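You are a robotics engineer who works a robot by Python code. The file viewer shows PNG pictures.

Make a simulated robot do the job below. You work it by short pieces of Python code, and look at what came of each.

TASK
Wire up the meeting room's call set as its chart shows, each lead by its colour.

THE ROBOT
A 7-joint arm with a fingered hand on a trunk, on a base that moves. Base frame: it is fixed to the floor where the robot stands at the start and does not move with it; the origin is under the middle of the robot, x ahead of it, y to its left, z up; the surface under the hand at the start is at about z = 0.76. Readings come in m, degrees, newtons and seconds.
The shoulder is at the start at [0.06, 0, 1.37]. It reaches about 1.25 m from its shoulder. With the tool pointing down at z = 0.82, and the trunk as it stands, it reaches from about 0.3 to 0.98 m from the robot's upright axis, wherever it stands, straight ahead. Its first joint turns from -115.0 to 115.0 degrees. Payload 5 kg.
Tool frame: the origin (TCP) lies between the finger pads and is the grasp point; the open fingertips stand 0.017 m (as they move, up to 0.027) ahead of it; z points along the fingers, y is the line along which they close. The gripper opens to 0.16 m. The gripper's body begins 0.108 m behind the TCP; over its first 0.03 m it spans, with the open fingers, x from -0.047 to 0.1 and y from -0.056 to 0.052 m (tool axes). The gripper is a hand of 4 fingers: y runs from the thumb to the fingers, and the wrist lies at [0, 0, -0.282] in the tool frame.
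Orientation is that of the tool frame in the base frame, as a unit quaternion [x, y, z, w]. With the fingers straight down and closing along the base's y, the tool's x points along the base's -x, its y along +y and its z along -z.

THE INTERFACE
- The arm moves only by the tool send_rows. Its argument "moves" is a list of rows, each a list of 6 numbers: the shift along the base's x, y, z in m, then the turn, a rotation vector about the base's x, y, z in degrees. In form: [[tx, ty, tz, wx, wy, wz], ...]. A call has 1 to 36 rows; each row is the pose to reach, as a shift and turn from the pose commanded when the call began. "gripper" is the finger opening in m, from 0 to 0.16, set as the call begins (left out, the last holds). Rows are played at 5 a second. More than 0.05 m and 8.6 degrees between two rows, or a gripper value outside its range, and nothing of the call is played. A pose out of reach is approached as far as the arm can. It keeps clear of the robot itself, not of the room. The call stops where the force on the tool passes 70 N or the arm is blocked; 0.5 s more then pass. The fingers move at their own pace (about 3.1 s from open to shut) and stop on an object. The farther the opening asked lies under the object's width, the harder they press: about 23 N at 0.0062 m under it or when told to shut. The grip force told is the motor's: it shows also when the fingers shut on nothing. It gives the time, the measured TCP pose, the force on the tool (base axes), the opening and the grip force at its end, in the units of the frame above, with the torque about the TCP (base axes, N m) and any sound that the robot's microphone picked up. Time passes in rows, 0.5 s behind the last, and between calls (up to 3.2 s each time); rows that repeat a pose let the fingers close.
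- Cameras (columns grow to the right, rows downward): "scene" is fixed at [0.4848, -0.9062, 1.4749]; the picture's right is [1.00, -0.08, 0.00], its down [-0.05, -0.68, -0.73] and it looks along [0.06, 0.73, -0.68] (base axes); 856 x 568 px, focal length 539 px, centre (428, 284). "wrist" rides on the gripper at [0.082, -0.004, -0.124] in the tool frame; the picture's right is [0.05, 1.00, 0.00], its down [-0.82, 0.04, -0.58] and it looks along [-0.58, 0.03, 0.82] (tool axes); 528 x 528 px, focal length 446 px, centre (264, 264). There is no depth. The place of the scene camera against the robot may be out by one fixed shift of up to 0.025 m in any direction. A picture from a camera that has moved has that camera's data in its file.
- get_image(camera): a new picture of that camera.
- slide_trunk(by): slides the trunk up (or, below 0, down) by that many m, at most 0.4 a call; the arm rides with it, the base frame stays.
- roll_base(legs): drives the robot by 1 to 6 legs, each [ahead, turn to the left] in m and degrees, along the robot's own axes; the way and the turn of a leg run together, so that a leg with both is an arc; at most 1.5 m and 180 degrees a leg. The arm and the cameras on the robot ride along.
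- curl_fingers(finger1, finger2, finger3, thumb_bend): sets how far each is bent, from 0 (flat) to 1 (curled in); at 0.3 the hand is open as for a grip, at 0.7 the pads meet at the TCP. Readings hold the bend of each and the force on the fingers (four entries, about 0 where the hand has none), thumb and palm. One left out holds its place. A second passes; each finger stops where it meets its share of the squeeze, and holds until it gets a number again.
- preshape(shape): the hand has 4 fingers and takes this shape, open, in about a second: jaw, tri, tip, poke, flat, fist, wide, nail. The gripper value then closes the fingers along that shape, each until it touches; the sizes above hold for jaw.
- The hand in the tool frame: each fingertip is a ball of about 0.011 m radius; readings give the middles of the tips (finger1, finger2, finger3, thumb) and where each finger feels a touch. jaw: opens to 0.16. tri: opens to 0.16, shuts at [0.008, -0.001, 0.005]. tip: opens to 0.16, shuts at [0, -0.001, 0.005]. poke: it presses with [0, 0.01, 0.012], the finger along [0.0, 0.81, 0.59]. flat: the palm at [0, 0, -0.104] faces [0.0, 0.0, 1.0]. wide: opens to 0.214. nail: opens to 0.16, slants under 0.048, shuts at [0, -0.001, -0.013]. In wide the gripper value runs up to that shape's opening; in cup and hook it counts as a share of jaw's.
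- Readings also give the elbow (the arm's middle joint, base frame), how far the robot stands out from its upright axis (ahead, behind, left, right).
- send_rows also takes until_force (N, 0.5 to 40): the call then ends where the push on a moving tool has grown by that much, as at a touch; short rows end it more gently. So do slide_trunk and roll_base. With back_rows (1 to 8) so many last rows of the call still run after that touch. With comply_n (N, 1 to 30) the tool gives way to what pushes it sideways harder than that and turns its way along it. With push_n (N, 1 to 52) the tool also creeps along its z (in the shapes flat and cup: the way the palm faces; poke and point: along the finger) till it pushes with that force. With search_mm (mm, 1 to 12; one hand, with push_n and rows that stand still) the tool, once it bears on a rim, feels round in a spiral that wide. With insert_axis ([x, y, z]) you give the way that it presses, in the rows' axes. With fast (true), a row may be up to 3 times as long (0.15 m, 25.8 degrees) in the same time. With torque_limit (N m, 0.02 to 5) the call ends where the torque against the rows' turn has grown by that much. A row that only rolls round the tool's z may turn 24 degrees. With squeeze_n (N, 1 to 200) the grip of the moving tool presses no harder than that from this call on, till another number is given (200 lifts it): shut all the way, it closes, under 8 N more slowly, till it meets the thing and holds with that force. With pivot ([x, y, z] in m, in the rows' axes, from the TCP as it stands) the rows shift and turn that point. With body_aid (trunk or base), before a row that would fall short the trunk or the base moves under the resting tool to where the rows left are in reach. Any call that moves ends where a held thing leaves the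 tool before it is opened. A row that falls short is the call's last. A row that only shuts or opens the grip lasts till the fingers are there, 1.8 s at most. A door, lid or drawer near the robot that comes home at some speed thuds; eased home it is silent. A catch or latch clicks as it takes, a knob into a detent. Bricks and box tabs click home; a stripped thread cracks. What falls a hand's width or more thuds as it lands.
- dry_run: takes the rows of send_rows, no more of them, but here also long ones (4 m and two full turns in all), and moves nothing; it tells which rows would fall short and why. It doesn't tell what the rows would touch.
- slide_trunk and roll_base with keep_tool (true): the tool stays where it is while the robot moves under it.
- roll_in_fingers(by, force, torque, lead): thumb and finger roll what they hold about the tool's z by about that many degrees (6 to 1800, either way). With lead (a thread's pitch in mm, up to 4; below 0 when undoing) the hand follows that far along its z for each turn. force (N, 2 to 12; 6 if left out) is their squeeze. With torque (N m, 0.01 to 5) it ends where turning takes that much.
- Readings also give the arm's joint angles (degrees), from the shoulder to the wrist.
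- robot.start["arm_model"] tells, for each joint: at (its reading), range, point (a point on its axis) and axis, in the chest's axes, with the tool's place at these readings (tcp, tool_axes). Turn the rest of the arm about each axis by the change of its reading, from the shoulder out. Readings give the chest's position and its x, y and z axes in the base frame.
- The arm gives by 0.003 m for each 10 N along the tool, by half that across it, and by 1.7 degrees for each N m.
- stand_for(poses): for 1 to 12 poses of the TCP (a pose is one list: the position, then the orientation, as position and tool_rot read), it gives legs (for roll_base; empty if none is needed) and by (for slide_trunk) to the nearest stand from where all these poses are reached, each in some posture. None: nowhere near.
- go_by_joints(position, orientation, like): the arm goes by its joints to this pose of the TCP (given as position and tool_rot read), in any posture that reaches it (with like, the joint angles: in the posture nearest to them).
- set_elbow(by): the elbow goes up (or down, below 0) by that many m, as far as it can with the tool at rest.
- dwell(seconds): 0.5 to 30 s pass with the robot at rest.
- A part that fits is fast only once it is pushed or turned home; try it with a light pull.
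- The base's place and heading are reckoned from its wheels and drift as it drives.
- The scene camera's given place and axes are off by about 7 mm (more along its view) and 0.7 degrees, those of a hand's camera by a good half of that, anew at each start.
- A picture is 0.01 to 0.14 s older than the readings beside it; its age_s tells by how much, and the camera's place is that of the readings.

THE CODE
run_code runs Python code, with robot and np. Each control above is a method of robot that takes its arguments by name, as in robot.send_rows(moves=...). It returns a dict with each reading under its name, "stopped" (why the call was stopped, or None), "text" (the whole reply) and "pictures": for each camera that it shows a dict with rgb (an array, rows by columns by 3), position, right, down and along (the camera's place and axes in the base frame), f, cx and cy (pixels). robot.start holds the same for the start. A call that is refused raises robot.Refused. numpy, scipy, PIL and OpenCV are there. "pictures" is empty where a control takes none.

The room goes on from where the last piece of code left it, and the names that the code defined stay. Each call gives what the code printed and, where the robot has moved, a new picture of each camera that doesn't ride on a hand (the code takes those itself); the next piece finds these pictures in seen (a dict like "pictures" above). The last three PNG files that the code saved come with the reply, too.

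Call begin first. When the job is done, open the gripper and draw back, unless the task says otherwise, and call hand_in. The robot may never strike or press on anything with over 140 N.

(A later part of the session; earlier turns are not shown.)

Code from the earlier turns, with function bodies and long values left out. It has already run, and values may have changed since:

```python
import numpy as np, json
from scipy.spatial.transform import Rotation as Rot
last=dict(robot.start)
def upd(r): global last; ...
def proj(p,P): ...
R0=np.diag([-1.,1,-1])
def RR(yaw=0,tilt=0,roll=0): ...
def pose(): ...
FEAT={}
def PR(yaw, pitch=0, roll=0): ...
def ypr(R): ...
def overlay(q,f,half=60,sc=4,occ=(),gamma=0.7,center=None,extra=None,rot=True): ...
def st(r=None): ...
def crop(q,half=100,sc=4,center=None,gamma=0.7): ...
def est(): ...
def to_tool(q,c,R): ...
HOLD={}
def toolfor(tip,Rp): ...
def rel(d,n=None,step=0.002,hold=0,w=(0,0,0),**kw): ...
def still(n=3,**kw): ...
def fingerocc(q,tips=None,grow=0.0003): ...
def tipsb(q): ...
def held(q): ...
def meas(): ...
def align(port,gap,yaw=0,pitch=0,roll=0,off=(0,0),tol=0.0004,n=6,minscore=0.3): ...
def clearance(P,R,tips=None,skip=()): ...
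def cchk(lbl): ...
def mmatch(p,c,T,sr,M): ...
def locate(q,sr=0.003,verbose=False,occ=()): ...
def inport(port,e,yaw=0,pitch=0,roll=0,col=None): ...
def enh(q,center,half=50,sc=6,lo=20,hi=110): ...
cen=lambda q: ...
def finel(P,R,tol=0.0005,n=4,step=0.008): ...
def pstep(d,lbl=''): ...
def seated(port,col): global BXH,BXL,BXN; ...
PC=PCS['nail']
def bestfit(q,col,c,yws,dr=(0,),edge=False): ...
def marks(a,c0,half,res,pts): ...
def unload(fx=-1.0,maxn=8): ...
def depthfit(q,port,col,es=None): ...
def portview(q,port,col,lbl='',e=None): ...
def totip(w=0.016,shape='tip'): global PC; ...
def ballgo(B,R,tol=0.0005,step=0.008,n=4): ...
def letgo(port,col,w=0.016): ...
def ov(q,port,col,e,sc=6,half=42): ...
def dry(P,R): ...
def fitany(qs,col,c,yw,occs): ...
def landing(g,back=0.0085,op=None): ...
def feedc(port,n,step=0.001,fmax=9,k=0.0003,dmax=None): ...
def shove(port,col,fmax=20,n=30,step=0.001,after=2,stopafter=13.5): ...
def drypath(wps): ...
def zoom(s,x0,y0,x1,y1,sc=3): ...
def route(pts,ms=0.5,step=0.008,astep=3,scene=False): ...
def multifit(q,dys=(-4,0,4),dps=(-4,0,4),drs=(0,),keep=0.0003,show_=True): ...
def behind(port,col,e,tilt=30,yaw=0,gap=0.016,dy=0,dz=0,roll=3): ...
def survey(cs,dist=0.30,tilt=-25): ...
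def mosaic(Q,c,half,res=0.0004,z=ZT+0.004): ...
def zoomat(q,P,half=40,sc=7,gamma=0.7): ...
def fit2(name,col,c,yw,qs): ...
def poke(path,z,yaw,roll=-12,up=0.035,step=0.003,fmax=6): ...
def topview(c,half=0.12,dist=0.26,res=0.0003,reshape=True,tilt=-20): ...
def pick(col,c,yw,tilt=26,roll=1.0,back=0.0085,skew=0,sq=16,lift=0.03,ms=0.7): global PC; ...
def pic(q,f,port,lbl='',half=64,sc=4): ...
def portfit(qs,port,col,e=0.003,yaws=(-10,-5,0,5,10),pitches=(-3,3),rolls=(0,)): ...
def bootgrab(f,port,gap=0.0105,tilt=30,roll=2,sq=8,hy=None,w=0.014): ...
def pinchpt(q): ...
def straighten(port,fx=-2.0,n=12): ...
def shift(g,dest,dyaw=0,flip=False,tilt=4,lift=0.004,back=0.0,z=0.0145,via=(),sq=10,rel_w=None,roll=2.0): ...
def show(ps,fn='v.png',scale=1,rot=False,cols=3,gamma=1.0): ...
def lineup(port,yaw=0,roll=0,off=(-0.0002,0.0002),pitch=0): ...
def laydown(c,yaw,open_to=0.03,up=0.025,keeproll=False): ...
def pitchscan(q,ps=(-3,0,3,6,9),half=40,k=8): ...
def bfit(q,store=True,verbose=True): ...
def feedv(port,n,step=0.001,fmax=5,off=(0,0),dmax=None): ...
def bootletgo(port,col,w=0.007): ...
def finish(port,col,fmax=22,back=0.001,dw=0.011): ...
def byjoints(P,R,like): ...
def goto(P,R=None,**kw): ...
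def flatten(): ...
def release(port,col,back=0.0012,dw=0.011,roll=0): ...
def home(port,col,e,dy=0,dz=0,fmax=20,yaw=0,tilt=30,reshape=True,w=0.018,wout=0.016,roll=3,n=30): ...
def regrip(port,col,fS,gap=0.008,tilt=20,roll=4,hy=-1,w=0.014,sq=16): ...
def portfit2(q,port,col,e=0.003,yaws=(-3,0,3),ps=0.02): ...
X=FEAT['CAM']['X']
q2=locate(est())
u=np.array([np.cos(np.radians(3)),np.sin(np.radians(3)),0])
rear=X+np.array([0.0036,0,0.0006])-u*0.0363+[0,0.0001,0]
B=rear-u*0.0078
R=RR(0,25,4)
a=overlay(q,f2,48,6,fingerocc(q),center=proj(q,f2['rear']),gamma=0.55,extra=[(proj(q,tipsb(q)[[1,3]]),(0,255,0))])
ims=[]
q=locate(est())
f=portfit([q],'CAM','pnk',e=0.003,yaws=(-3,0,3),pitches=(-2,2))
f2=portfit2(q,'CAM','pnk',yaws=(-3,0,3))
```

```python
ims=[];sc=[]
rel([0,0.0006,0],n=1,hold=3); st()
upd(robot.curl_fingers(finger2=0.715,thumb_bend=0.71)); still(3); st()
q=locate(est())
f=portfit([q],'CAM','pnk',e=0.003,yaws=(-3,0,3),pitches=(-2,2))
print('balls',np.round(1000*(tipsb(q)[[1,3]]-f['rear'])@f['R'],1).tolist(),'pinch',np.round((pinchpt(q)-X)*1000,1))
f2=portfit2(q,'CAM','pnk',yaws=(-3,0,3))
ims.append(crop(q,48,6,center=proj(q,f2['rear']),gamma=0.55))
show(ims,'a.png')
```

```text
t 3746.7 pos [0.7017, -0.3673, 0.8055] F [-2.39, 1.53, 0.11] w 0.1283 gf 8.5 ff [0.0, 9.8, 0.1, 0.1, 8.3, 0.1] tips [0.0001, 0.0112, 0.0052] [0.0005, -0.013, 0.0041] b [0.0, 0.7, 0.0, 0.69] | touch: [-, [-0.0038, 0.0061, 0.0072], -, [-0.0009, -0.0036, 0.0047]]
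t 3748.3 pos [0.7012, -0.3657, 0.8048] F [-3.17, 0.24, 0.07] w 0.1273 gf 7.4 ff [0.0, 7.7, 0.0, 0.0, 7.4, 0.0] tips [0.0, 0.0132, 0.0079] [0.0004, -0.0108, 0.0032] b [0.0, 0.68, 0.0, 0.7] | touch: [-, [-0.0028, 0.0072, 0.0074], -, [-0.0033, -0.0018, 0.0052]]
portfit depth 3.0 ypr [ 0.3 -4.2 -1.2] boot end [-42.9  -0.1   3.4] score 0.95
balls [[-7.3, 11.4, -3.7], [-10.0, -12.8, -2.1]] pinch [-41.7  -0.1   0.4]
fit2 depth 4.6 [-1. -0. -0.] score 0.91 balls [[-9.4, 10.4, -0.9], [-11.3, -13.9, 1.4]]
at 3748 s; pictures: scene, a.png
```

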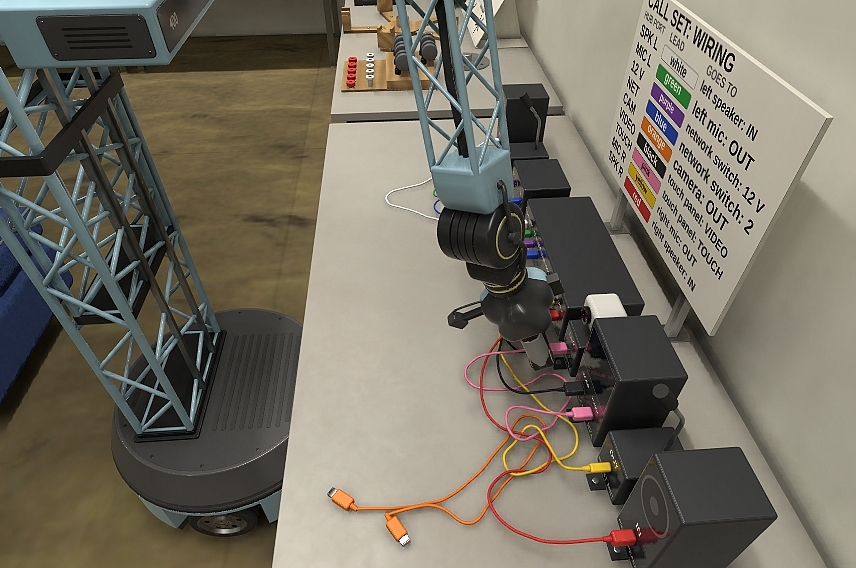

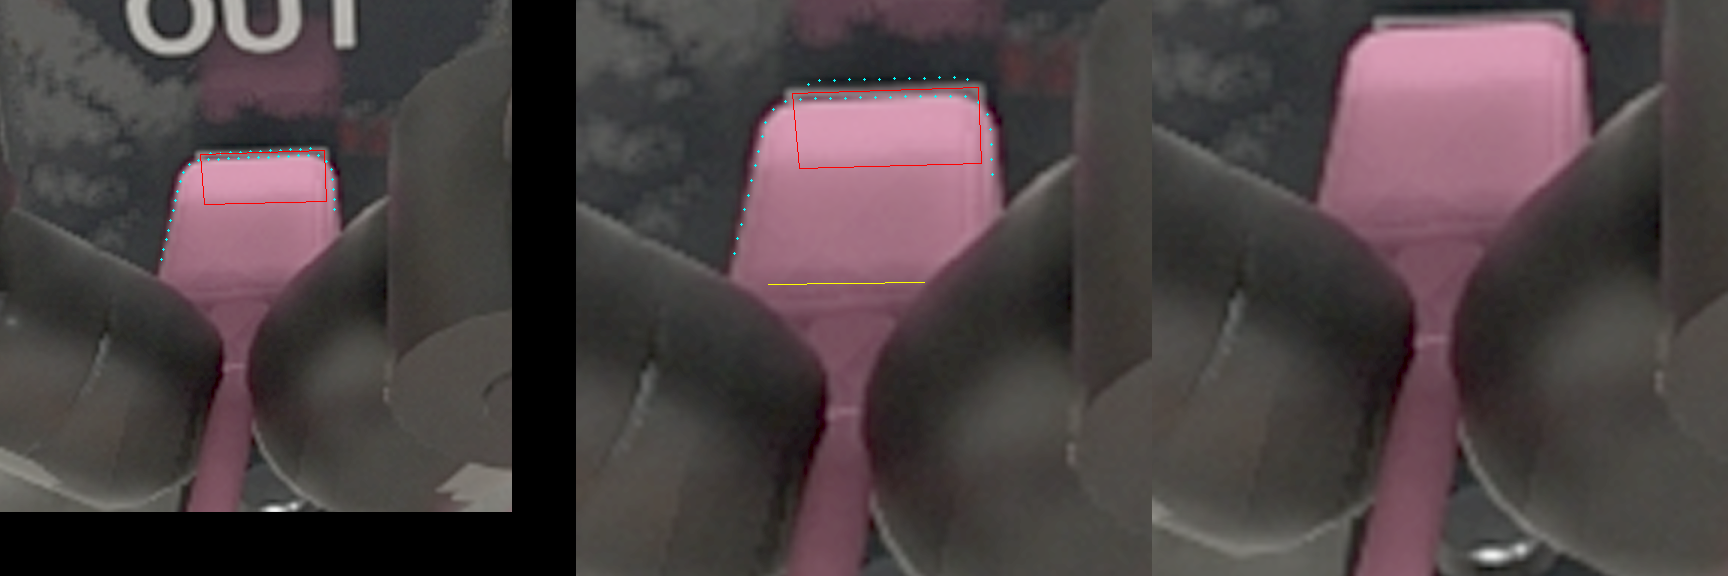

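```python
ims=[];sc=[]
still(9,gripper=0.0,squeeze_n=22); st(); flatten(); still(3); st()
q=locate(est())
f=portfit([q],'CAM','pnk',e=0.003,yaws=(-3,0,3),pitches=(-2,2))
print('balls',np.round(1000*(tipsb(q)[[1,3]]-f['rear'])@f['R'],1).tolist(),'pinch',np.round((pinchpt(q)-X)*1000,1))
f2=portfit2(q,'CAM','pnk',yaws=(-3,0,3))
ims.append(crop(q,48,6,center=proj(q,f2['rear']),gamma=0.55))
show(ims,'a.png')
```

```text
t 3750.2 pos [0.7013, -0.3654, 0.8048] F [-3.08, 0.23, -0.01] w 0.0007 gf 22.2 ff [0.0, 11.2, 0.1, 0.1, 12.4, 0.1] tips [0.0002, 0.0137, 0.0065] [-0.0007, -0.0103, 0.0039] b [0.25, 0.69, 0.26, 0.7] | touch: [-, [-0.0019, 0.0055, 0.006], -, [-0.002, -0.0022, 0.0059]]
bend [0.01, 0.69, 0.0, 0.7]
t 3752.8 pos [0.7013, -0.3657, 0.8048] F [-2.94, 0.24, -0.11] w 0.1259 gf 11.6 ff [0.0, 11.4, 0.1, 0.1, 12.1, 0.1] tips [0.0002, 0.0137, 0.0065] [-0.0007, -0.0103, 0.0039] b [0.01, 0.69, 0.0, 0.7] | touch: [-, [-0.002, 0.0071, 0.0055], -, [-0.0019, -0.0004, 0.0048]]
portfit depth 3.3 ypr [ 0.6 -3.5 -0.8] boot end [-42.6  -0.3   2.9] score 0.95
balls [[-8.4, 12.0, -2.2], [-9.0, -12.1, -1.6]] pinch [-41.4   0.4   0.9]
fit2 depth 4.7 [-0.5 -0.  -0. ] score 0.93 balls [[-10.1, 11.2, 0.2], [-10.2, -12.9, 1.3]]
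at 3753 s; pictures: scene, a.png
```

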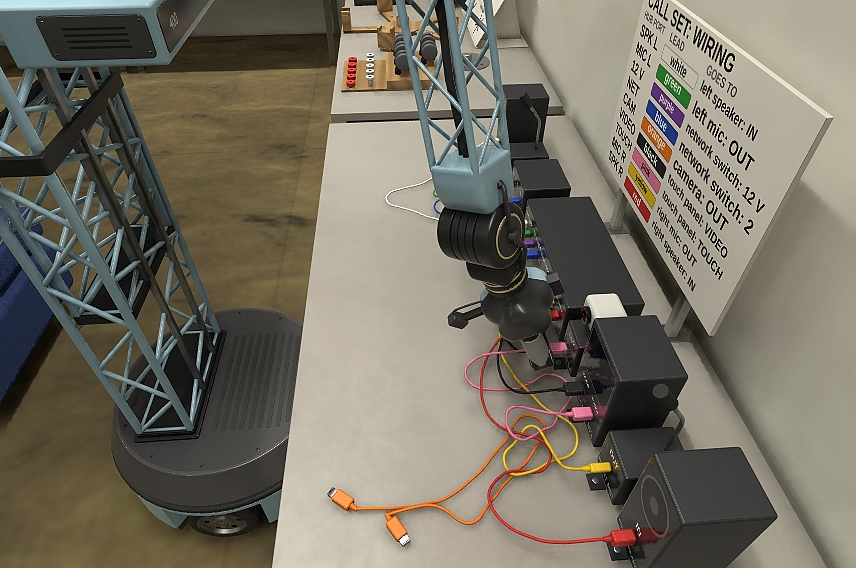

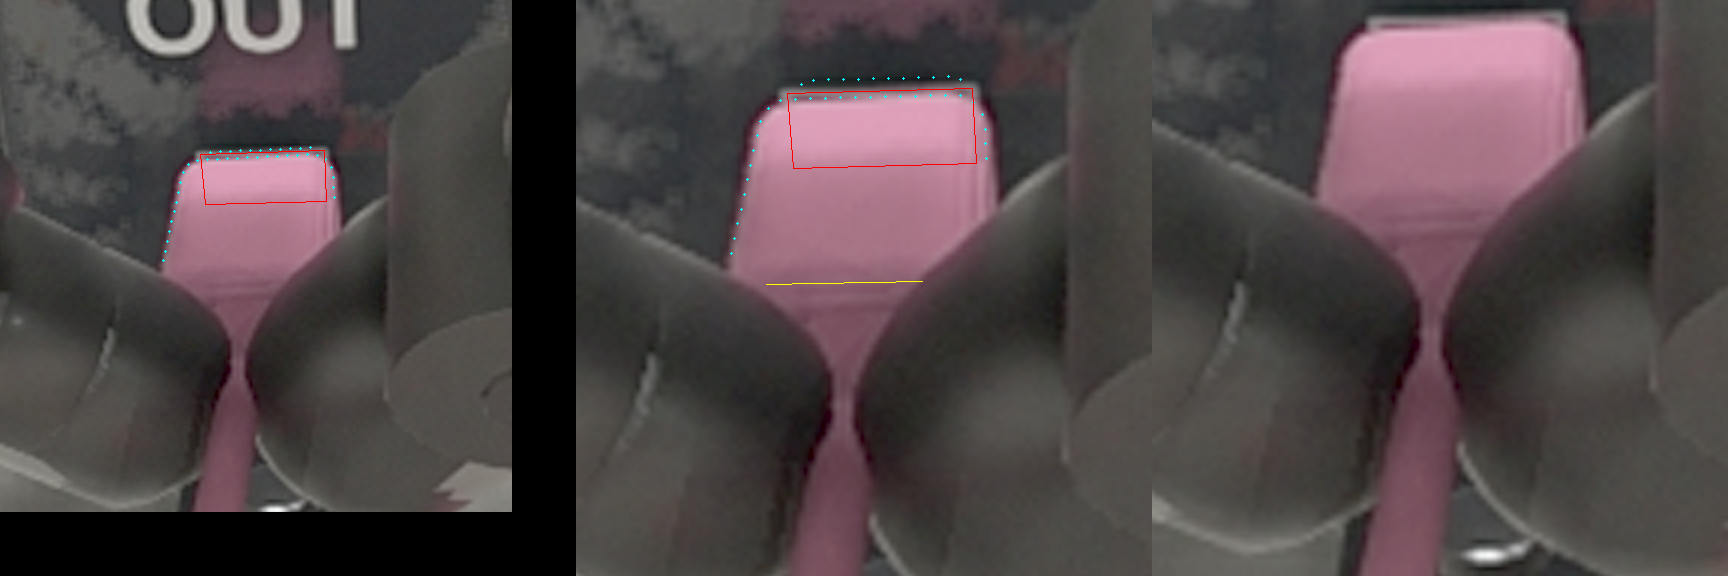

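```python
ims=[];sc=[]
Rm=Rot.from_matrix(f['R'])*Rot.from_rotvec(0.5*(Rot.from_matrix(f['R']).inv()*Rot.from_matrix(f2['R'])).as_rotvec())
HOLD['col']='pnk'; HOLD['c'],HOLD['R']=to_tool(q,0.5*(f['c']+f2['c']),Rm.as_matrix())
Hin=dict(HOLD)
for i in range(10):
    r=rel([-0.001 if i<7 else -0.002,0,0],n=1,hold=2)
    q,f=meas()
    print(i,r['mean force'],r['finger forces'][1:5],'tip',np.round((f['tip']-X)*1000,1),round(f['score'],2),r.get('heard',''))
    if i in (3,6,9): pic(q,f,'CAM',str(i))
    if r['mean force'][0]>6: break
st()
show(ims,'a.png')
```

```text
0 [0.57, 0.39, 0.2] [10.1, 0.0, 0.1, 11.4] tip [4.1 0.2 0.1] 0.91 
1 [2.8, -0.71, 0.11] [9.5, 0.0, 0.0, 11.7] tip [ 4.   1.  -0.3] 0.68 
2 [3.86, -0.37, 0.11] [9.2, 0.0, 0.1, 11.4] tip [ 3.7  1.1 -0.5] 0.61 
3 [0.85, -0.28, 0.12] [10.2, 0.1, 0.0, 12.2] tip [0.4 0.9 0.3] 0.93 
4 [-0.36, -0.13, -0.12] [10.5, 0.1, 0.1, 12.0] tip [-0.3  1.  -0.1] 0.9 
5 [0.28, -0.02, 0.25] [10.4, 0.1, 0.0, 12.0] tip [-0.9 -0.  -0.6] 0.89 
6 [0.1, -0.08, -0.61] [10.5, 0.1, 0.0, 12.0] tip [-2.4  1.   0.6] 0.9 
7 [-0.85, 0.12, 0.16] [10.5, 0.0, 0.0, 11.9] tip [-4.7  0.6 -0.5] 0.9 
8 [-0.34, -0.19, -0.06] [10.5, 0.0, 0.0, 12.0] tip [-5.9  0.2 -0.7] 0.91 
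9 [0.1, 0.37, -0.3] [10.6, 0.0, 0.0, 12.0] tip [-8.4  0.2 -0.7] 0.9 
t 3760.1 pos [0.689, -0.3679, 0.8048] F [0.1, 0.37, -0.3] w 0.1259 gf 11.3 ff [0.1, 10.6, 0.0, 0.0, 12.0, 0.0] tips [0.0002, 0.0137, 0.0065] [-0.0007, -0.0103, 0.0039] b [0.01, 0.69, 0.0, 0.7] | touch: [-, [-0.0017, 0.0057, 0.0053], -, [-0.0019, -0.0013, 0.0049]]
at 3760 s; pictures: scene, a.png
```

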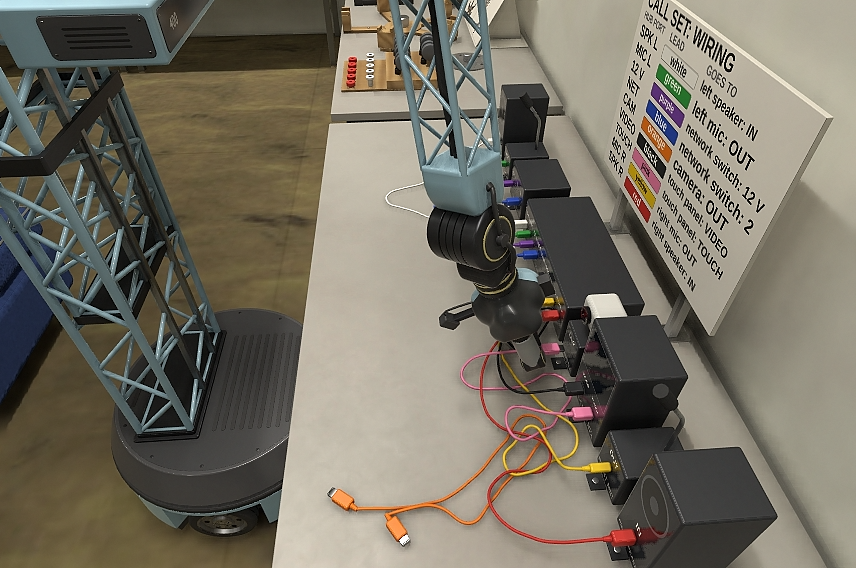

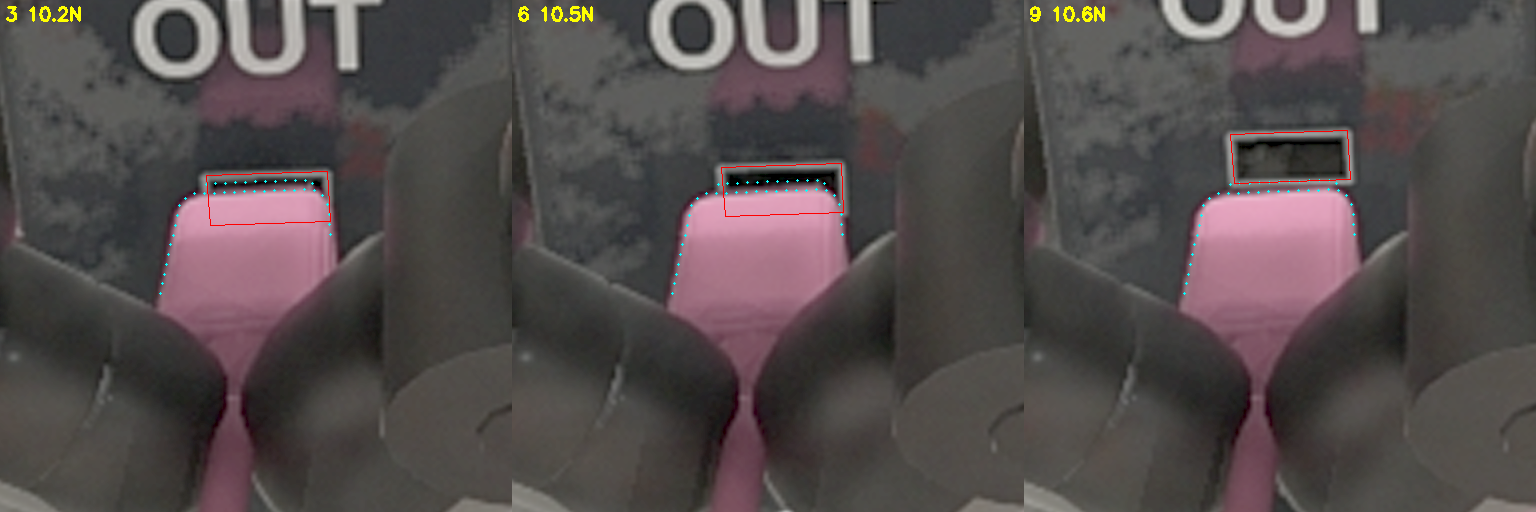

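```python
ims=[];sc=[]
p,R=pose(); 
def chk(lbl):
    q=est(); f=held(q); print(lbl,last.get('mean force'),last['finger forces'][1:5],'score %.2f'%f['score'],'tip',f['tip']); return q,f
goto(p+[-0.008,0,0.028],R,step=0.004,hold=2); q,f=chk('up')
for k,y in enumerate((0.035,0.07,0.105,0.1385)):
    goto(p+[-0.008,y,0.028],R,step=0.005,hold=2); q,f=chk(y)
    pic(q,f,None,str(y))
    if f['score']<0.6: break
ims.append(q['rgb'][::-1,::-1])
show(ims,'a.png')
```

```text
up [-0.15, 0.29, -0.27] [10.3, 0.0, 0.0, 12.1] score 0.90 tip [ 0.7288 -0.3639  0.828 ]
0.035 [-0.51, 0.06, -0.2] [10.3, 0.0, 0.0, 12.0] score 0.90 tip [ 0.7309 -0.3309  0.8279]
0.07 [0.01, 0.04, -0.28] [10.2, 0.0, 0.0, 12.0] score 0.88 tip [ 0.729  -0.2954  0.8273]
0.105 [-0.16, -0.18, -0.65] [17.9, 0.0, 0.0, 15.7] score 0.60 tip [ 0.7296 -0.2608  0.828 ]
0.1385 [0.19, 0.26, -0.07] [17.9, 0.0, 0.0, 15.6] score 0.54 tip [ 0.7301 -0.2252  0.8274]
at 3770 s; pictures: scene, a.png
```

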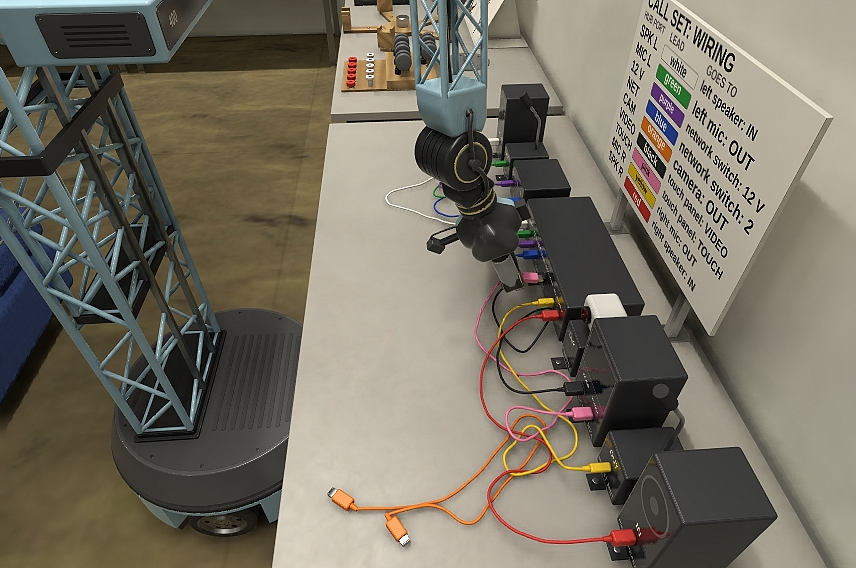

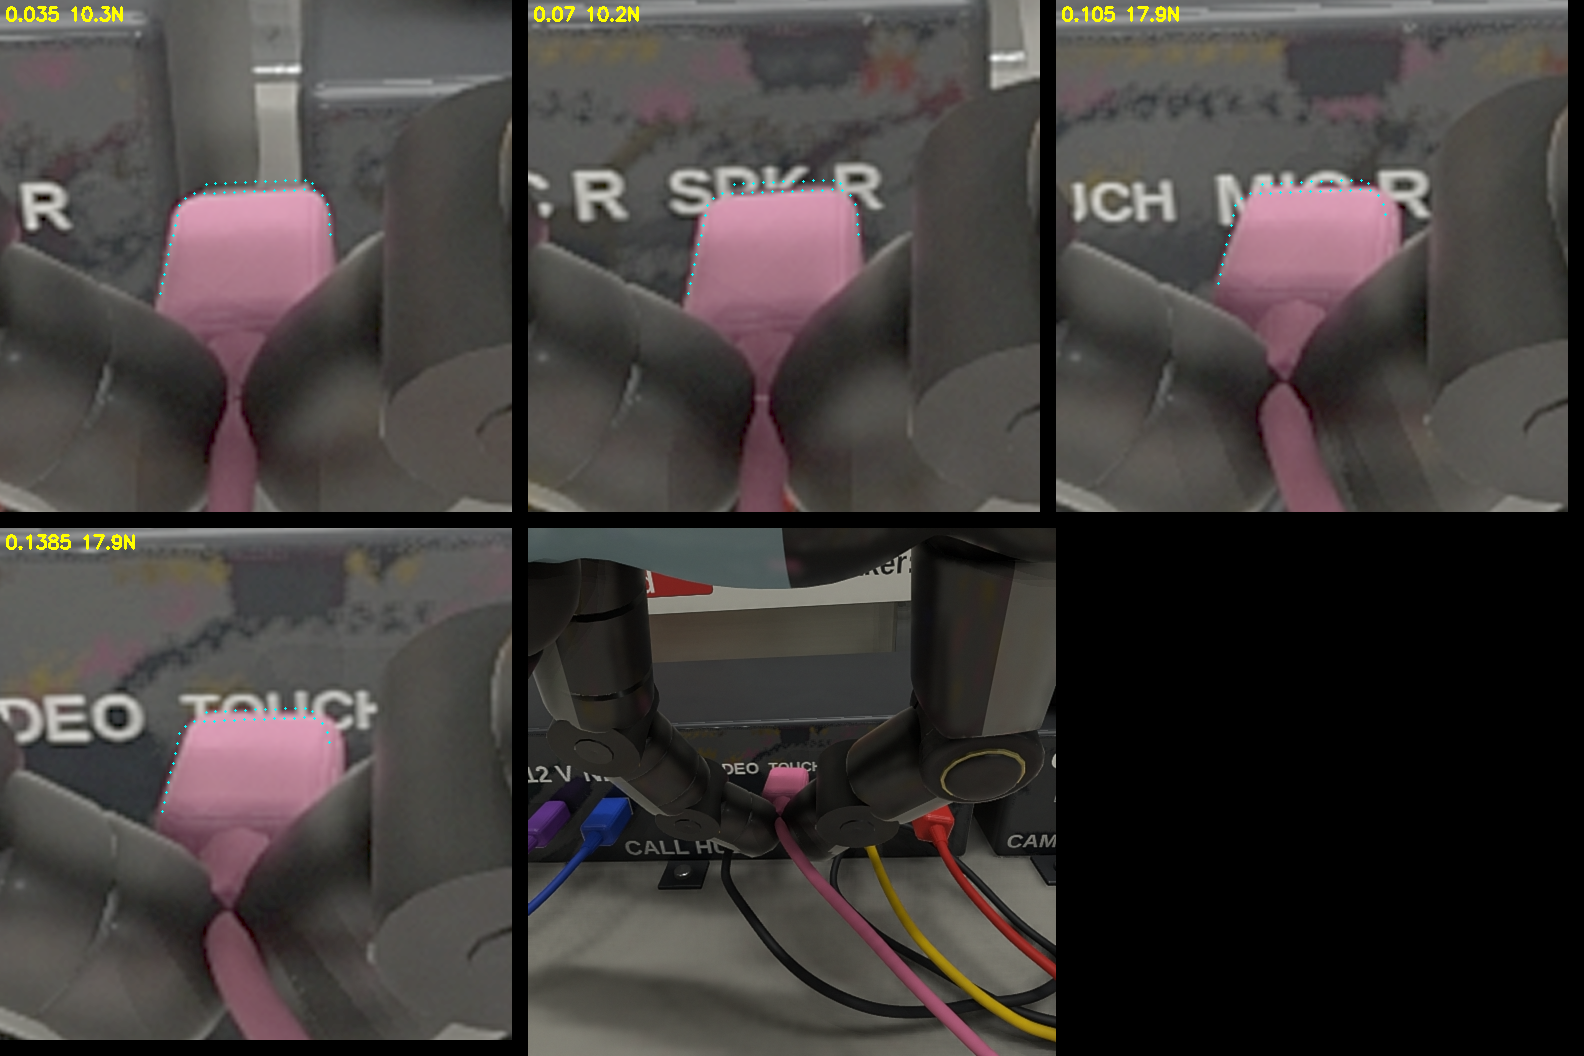

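```python
ims=[];sc=[]
st()
q=locate(est(),verbose=True)
print('before: balls',np.round(1000*(tipsb(q)[[1,3]]-held(q)['c'])@held(q)['R'],1).tolist(), ypr(R0@HOLD['R']).round(1))
out=pitchscan(q,ps=(-6,-3,0,3,6,9))
show(ims,'a.png')
```

```text
t 3770.0 pos [0.682, -0.2278, 0.8318] F [0.19, 0.26, -0.07] w 0.1249 gf 16.5 ff [0.0, 17.9, 0.0, 0.0, 15.6, 0.0] tips [-0.0002, 0.0115, 0.0062] [0.0001, -0.0085, 0.0029] b [0.01, 0.69, 0.0, 0.7] | touch: [-, [-0.0035, 0.0056, 0.004], -, [-0.003, 0.0003, 0.0034]]
locate [('l_h12', 0.94), ('l_hVID', 0.95), ('n_H1', 0.93)] d [-0.3 -0.3 -0.7] [-0.03  0.02  0.  ] res 0.19
before: balls [[-22.7, 9.4, -0.7], [-24.5, -10.8, 0.5]] [ -0.  -26.7  -4.5]
-6 0.956 0.22 tip [ 0.7311 -0.2266  0.8255] [-1.3 -7.7  2.3] balls [[-24.1, 9.1, -5.0], [-25.5, -11.0, -2.9]]
-3 0.951 0.22 tip [ 0.7308 -0.2269  0.8263] [-2.4 -4.8  1.9] balls [[-24.1, 8.6, -3.3], [-25.0, -11.6, -1.2]]
0 0.955 0.22 tip [ 0.7304 -0.2272  0.8272] [-3.5 -1.8  1.7] balls [[-23.9, 8.0, -1.7], [-24.4, -12.1, 0.4]]
3 0.949 0.21 tip [ 0.7298 -0.2275  0.8281] [-4.7  1.2  1.4] balls [[-23.5, 7.5, -0.1], [-23.5, -12.7, 1.8]]
6 0.952 0.22 tip [ 0.7293 -0.2277  0.8291] [-5.5  4.3  0.8] balls [[-23.2, 7.1, 1.5], [-22.8, -13.1, 3.2]]
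9 0.946 0.21 tip [ 0.7291 -0.2279  0.8298] [-6.4  7.3  0.6] balls [[-23.0, 6.7, 3.1], [-22.3, -13.5, 4.7]]
at 3770 s; pictures: a.png
```

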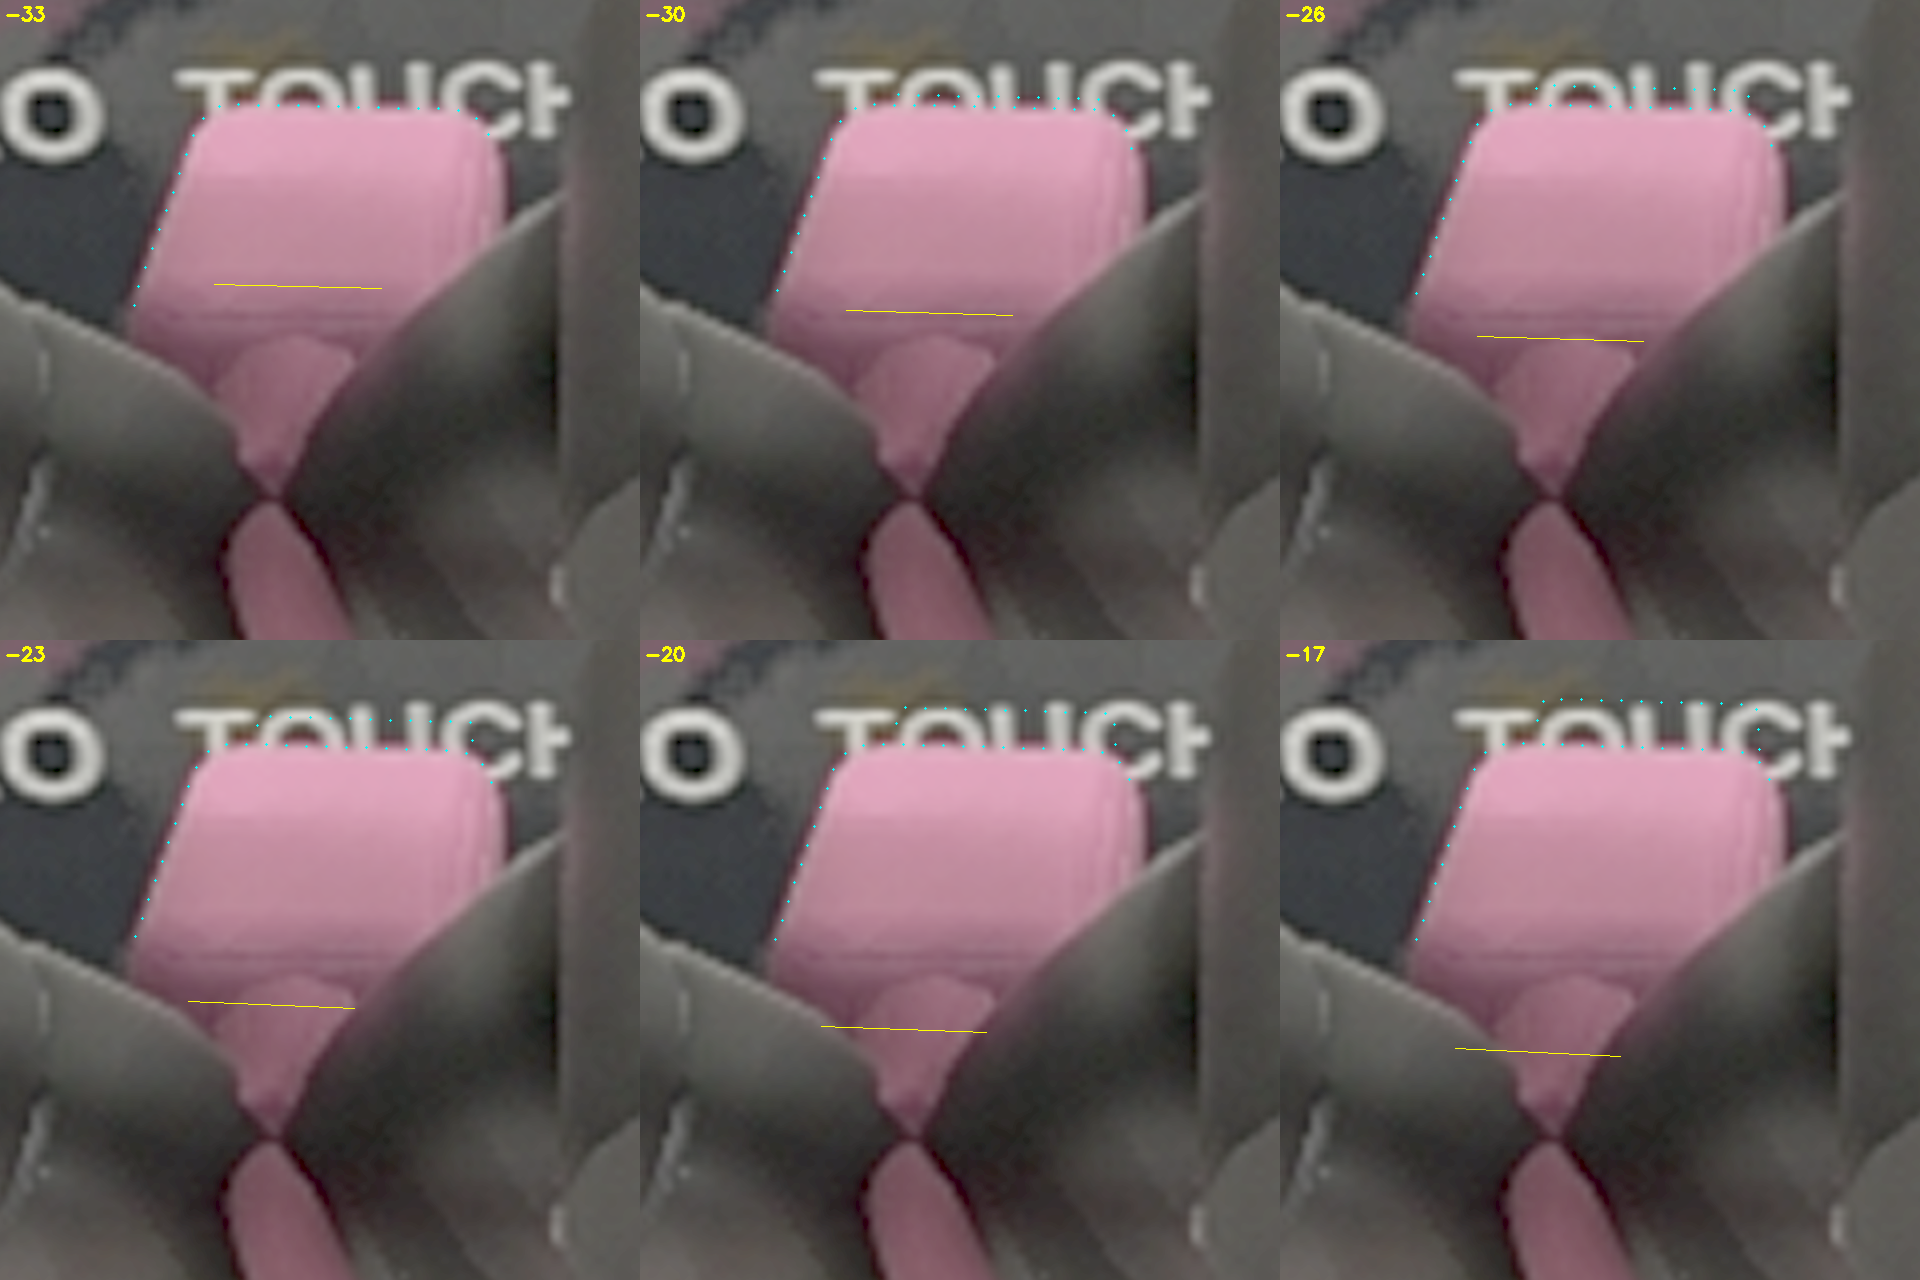

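```python
ims=[];sc=[]
f=out[1]; HOLD['c'],HOLD['R']=to_tool(q,f['c'],f['R'])
X=FEAT['hTOU']['X']
for gap in (0.009,0,-0.009):
    P,R=toolfor(X+[-gap,0,0.0006],PR(-0.5,-1.5,0)); print(gap,clearance(P,R),clearance(P,R,skip=('f3',)),clearance(P,R,skip=('f3','f2')),ypr(R@R0.T).round(1))
P,R=toolfor(X+[-0.013,0,0.015],PR(-0.5,-1.5,0)); goto(P,R,step=0.003,astep=1.5,hold=2); chk('mid')
P,R=toolfor(X+[-0.010,0,0.003],PR(-0.5,-1.5,0)); goto(P,R,step=0.003,hold=2); chk('low')
q,f=align('hTOU',0.009,yaw=-0.5,pitch=-1.5,roll=0,off=(0,0.0006),n=3,tol=0.0007); st()
pic(q,f,'hTOU')
out=pitchscan(q,ps=(-3,0,3)); ims.append(q['rgb'][::-1,::-1])
show(ims,'a.png')
```

```text
0.009 (0.0128, 'th', 'boot_hMICR') (0.0128, 'th', 'boot_hMICR') (0.0128, 'th', 'boot_hMICR') [ 1.1 28.2  2.3]
0 (0.0058, 'th', 'boot_hMICR') (0.0058, 'th', 'boot_hMICR') (0.0058, 'th', 'boot_hMICR') [ 1.1 28.2  2.3]
-0.009 (0.0002, 'th', 'boot_hMICR') (0.0002, 'th', 'boot_hMICR') (0.0002, 'th', 'boot_hMICR') [ 1.1 28.2  2.3]
mid [-0.08, 0.19, -0.32] [17.9, 0.1, 0.1, 15.8] score 0.88 tip [ 0.7323 -0.2296  0.8159]
low [-0.11, -0.33, -0.2] [18.0, 0.0, 0.0, 15.9] score 0.81 tip [ 0.7353 -0.2272  0.8027]
 align 2 [ 0.5  0.6 -0.2] [ 0.1  0.1 -0. ] score 0.79
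t 3774.9 pos [0.6875, -0.2321, 0.8028] F [0.53, -0.11, -0.11] w 0.1247 gf 17.0 ff [0.1, 17.9, 0.0, 0.1, 15.8, 0.0] tips [-0.0002, 0.0115, 0.0062] [0.0001, -0.0085, 0.0029] b [0.01, 0.69, 0.0, 0.7] | touch: [-, [-0.0036, 0.0061, 0.0037], -, [-0.0031, 0.0002, 0.0032]]
-3 0.957 0.19 tip [ 0.7375 -0.2286  0.7998] [ 0.7 -4.4  0. ] balls [[-24.6, 9.1, -5.3], [-26.1, -11.0, -3.3]]
0 0.947 0.21 tip [ 0.7371 -0.2288  0.8006] [-0.3 -1.4 -0.3] balls [[-24.6, 8.6, -3.6], [-25.6, -11.5, -1.6]]
3 0.956 0.22 tip [ 0.7368 -0.229   0.8015] [-1.3  1.6 -0.6] balls [[-24.6, 8.1, -1.9], [-25.1, -12.1, 0.0]]
at 3775 s; pictures: scene, a.png
```

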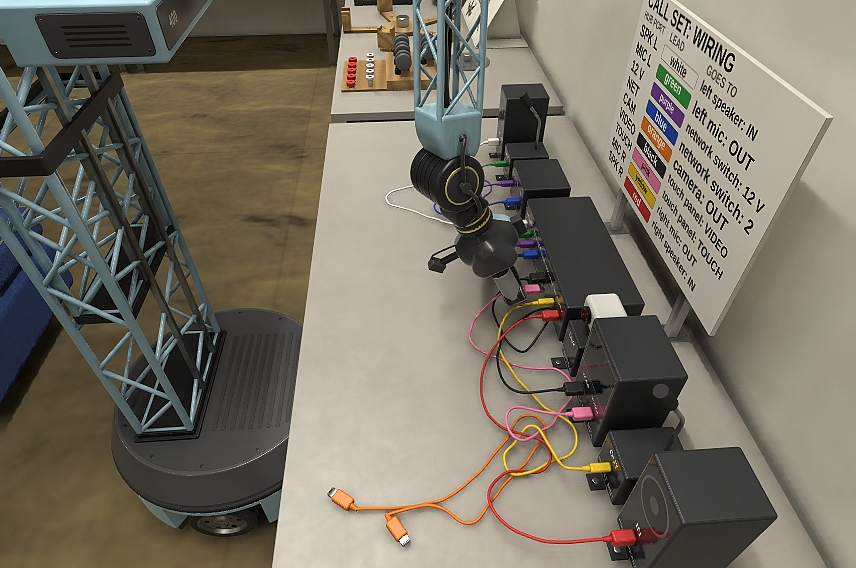

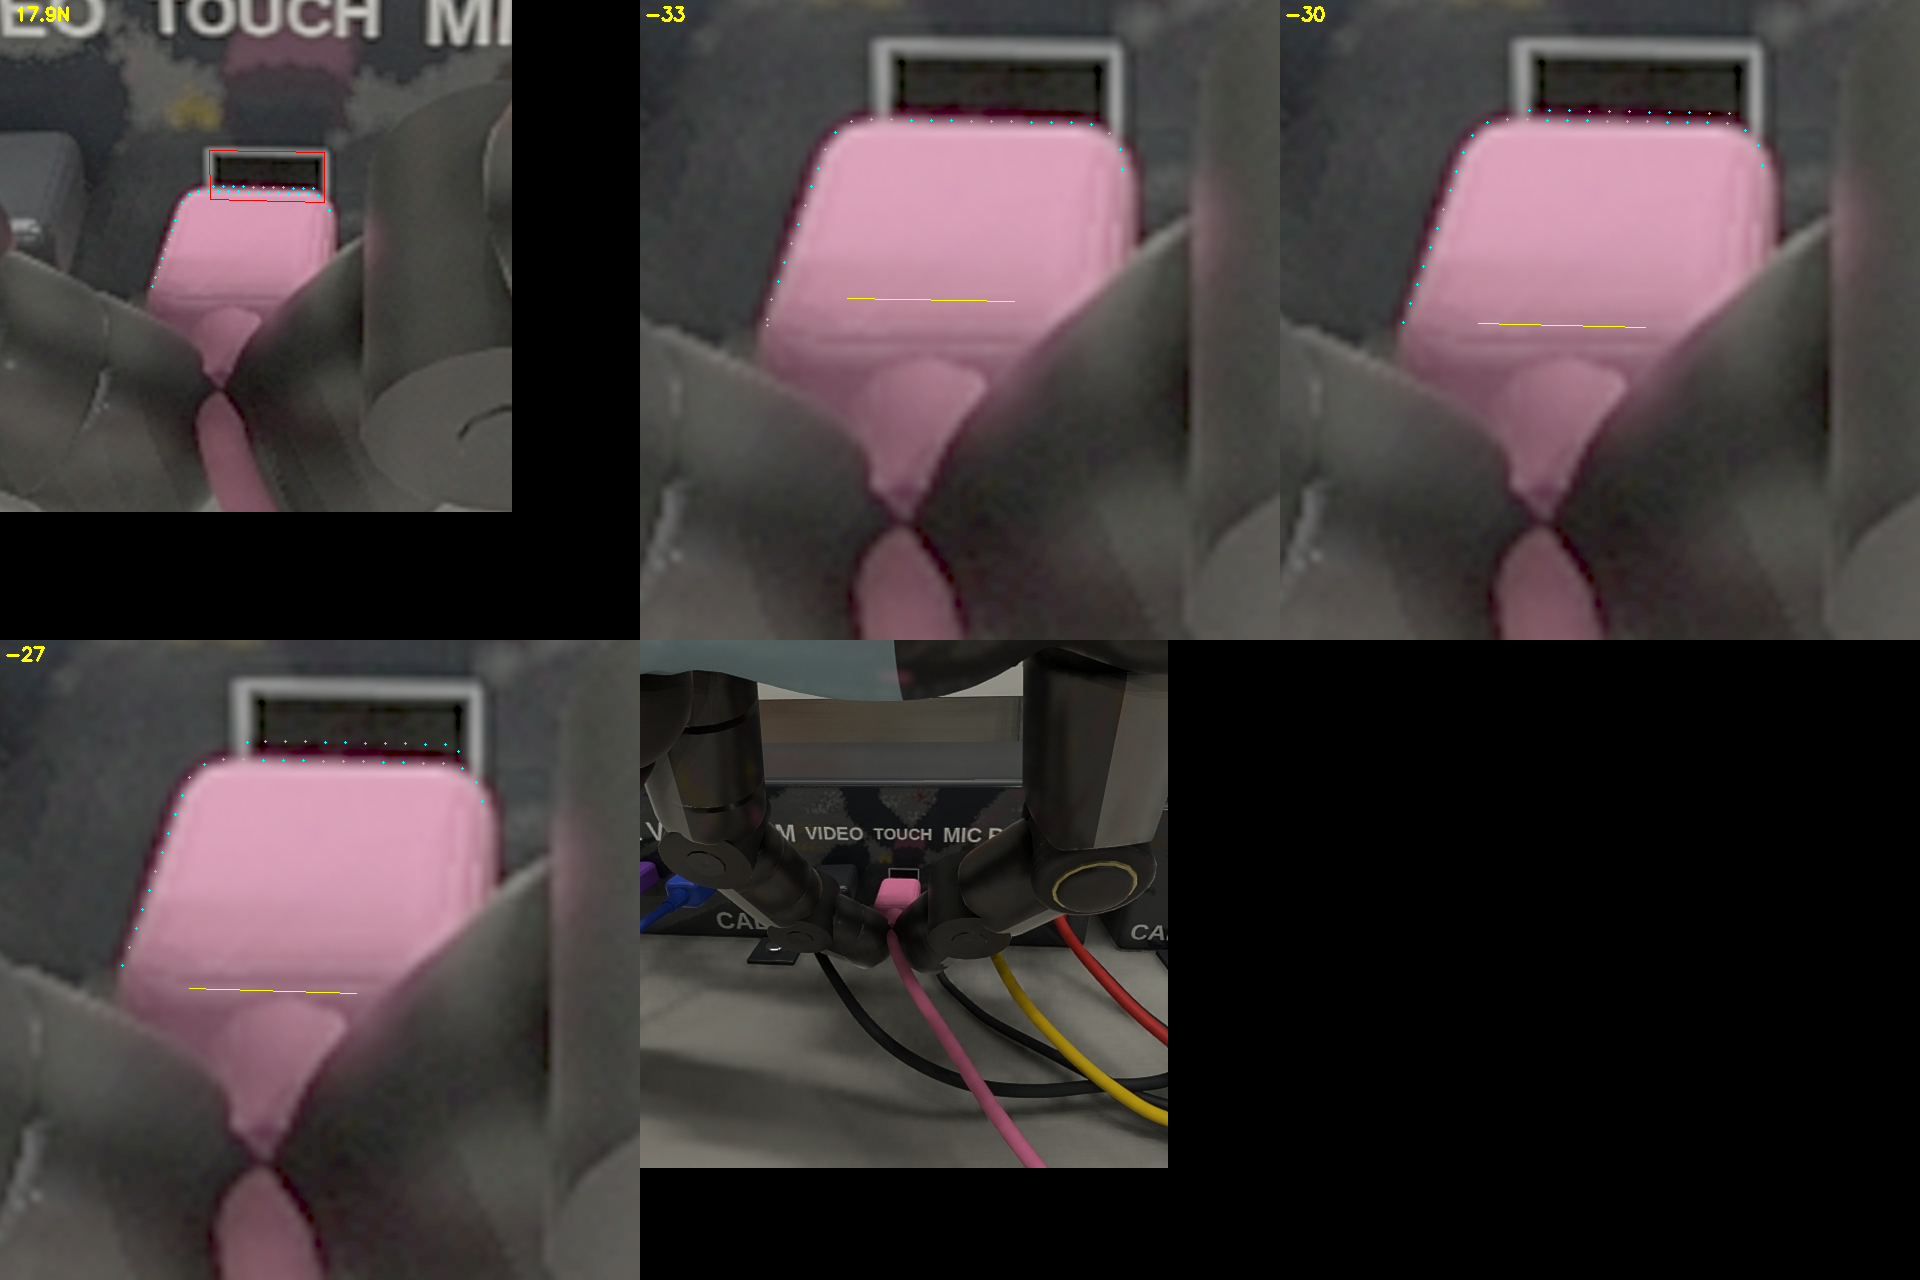

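```python
ims=[];sc=[]
f=out[1]; HOLD['c'],HOLD['R']=to_tool(q,f['c'],f['R'])
q,f=align('hTOU',0.002,yaw=-0.5,pitch=-1.4,roll=0,off=(0,0.0003),n=5,tol=0.0003); pic(q,f,'hTOU','al')
q,f=feedv('hTOU',8,step=0.001,fmax=4,off=(0,0.0003))
show(ims,'a.png')
```

```text
align 1 [ 0.3  0.1 -0.3] [ 0.3 -0.1 -0.2] score 0.94
depth -1.2 dy -0.2 dz 0.4 [-0.2, -0.02, -0.26] [18.0, 0.0, 0.1, 15.9] score 0.93  
depth -0.1 dy -0.3 dz 0.2 [-0.34, -0.32, -0.4] [17.9, 0.0, 0.0, 15.8] score 0.92  
depth 0.2 dy -0.6 dz 0.4 [-0.43, -0.31, -0.11] [17.9, 0.0, 0.0, 15.8] score 0.94  
depth 1.4 dy 0.2 dz 1.0 [-1.19, -0.43, -0.07] [18.1, 0.1, 0.1, 16.7] score 0.70  
depth 1.8 dy 0.1 dz 0.2 [-2.51, -0.06, -0.08] [18.3, 0.0, 0.0, 16.6] score 0.94  
depth 2.9 dy 0.4 dz 0.2 [-3.7, -0.33, 0.17] [18.6, 0.0, 0.0, 17.2] score 0.94  
depth 2.9 dy 0.4 dz 0.2 [-3.47, -0.34, -0.23] [18.6, 0.1, 0.0, 17.2] score 0.94  
depth 3.3 dy 0.1 dz 0.2 [-5.14, -0.32, -0.21] [19.3, 0.0, 0.0, 17.2] score 0.95
at 3783 s; pictures: scene, a.png
```

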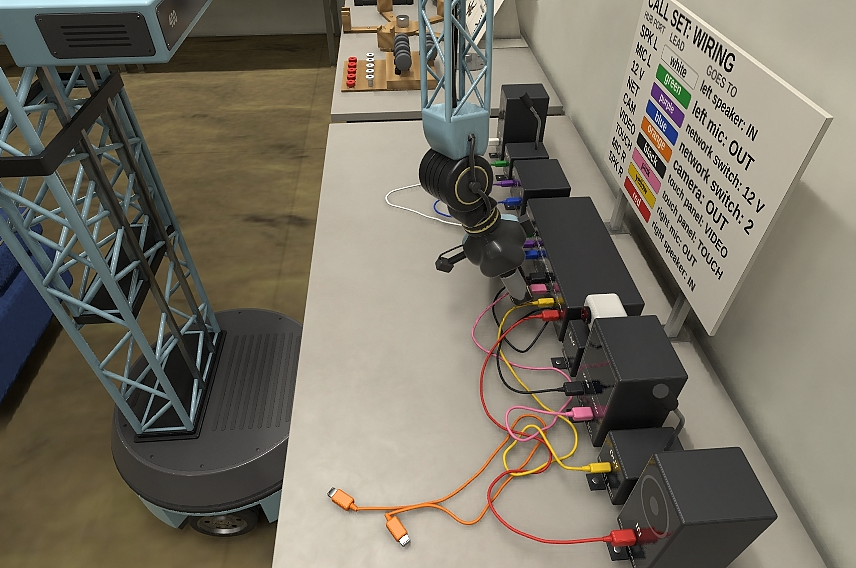

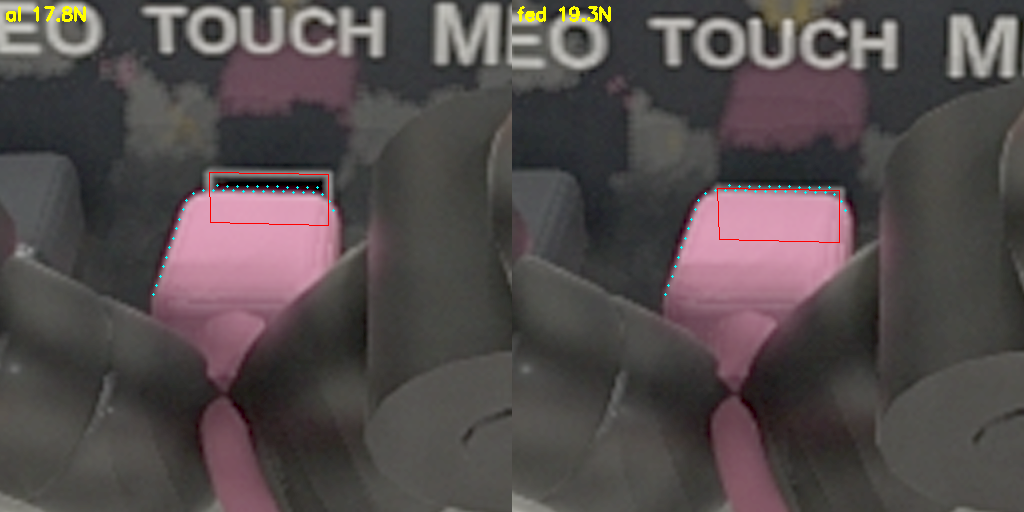

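```python
ims=[];sc=[]
q,f=feedv('hTOU',14,step=0.001,fmax=19,off=(0.0001,0.0003))
st(); print(np.round((pinchpt(q)-X)*1000,1))
show(ims,'a.png')
```

```text
depth 4.6 dy -0.0 dz -0.1 [-6.54, -0.06, -0.08] [20.2, 0.0, 0.0, 17.4] score 0.91  
depth 4.9 dy 0.4 dz -0.1 [-7.65, -0.38, -0.16] [20.3, 0.0, 0.0, 18.0] score 0.94  
depth 5.6 dy -0.0 dz -0.3 [-9.23, 0.32, 0.1] [21.3, 0.0, 0.1, 17.9] score 0.88  
depth 6.0 dy 0.3 dz 0.3 [-10.29, -0.36, -0.28] [21.6, 0.0, 0.0, 18.5] score 0.93  
depth 6.5 dy -0.1 dz -0.2 [-11.65, 0.47, -0.39] [22.8, 0.1, 0.1, 18.5] score 0.88  
depth 6.7 dy -0.3 dz 0.2 [-12.32, 0.6, -0.45] [23.7, 0.0, 0.0, 18.2] score 0.84  
depth 9.2 dy 0.2 dz 0.5 [-9.54, 0.2, -1.0] [21.9, 0.0, 0.1, 18.2] score 0.78 snap 
t 3789.5 pos [0.7057, -0.2316, 0.8034] F [-9.54, 0.2, -1.0] w 0.1245 gf 20.4 ff [0.0, 21.9, 0.0, 0.1, 18.2, 0.0] tips [-0.0002, 0.0115, 0.0062] [0.0001, -0.0085, 0.0029] b [0.01, 0.69, 0.0, 0.7] | touch: [-, [-0.0031, 0.0072, 0.0051], -, [-0.0033, -0.0002, 0.0031]] | heard: snap
[-38.6  -0.4  -0.6]
at 3790 s; pictures: scene, a.png
```

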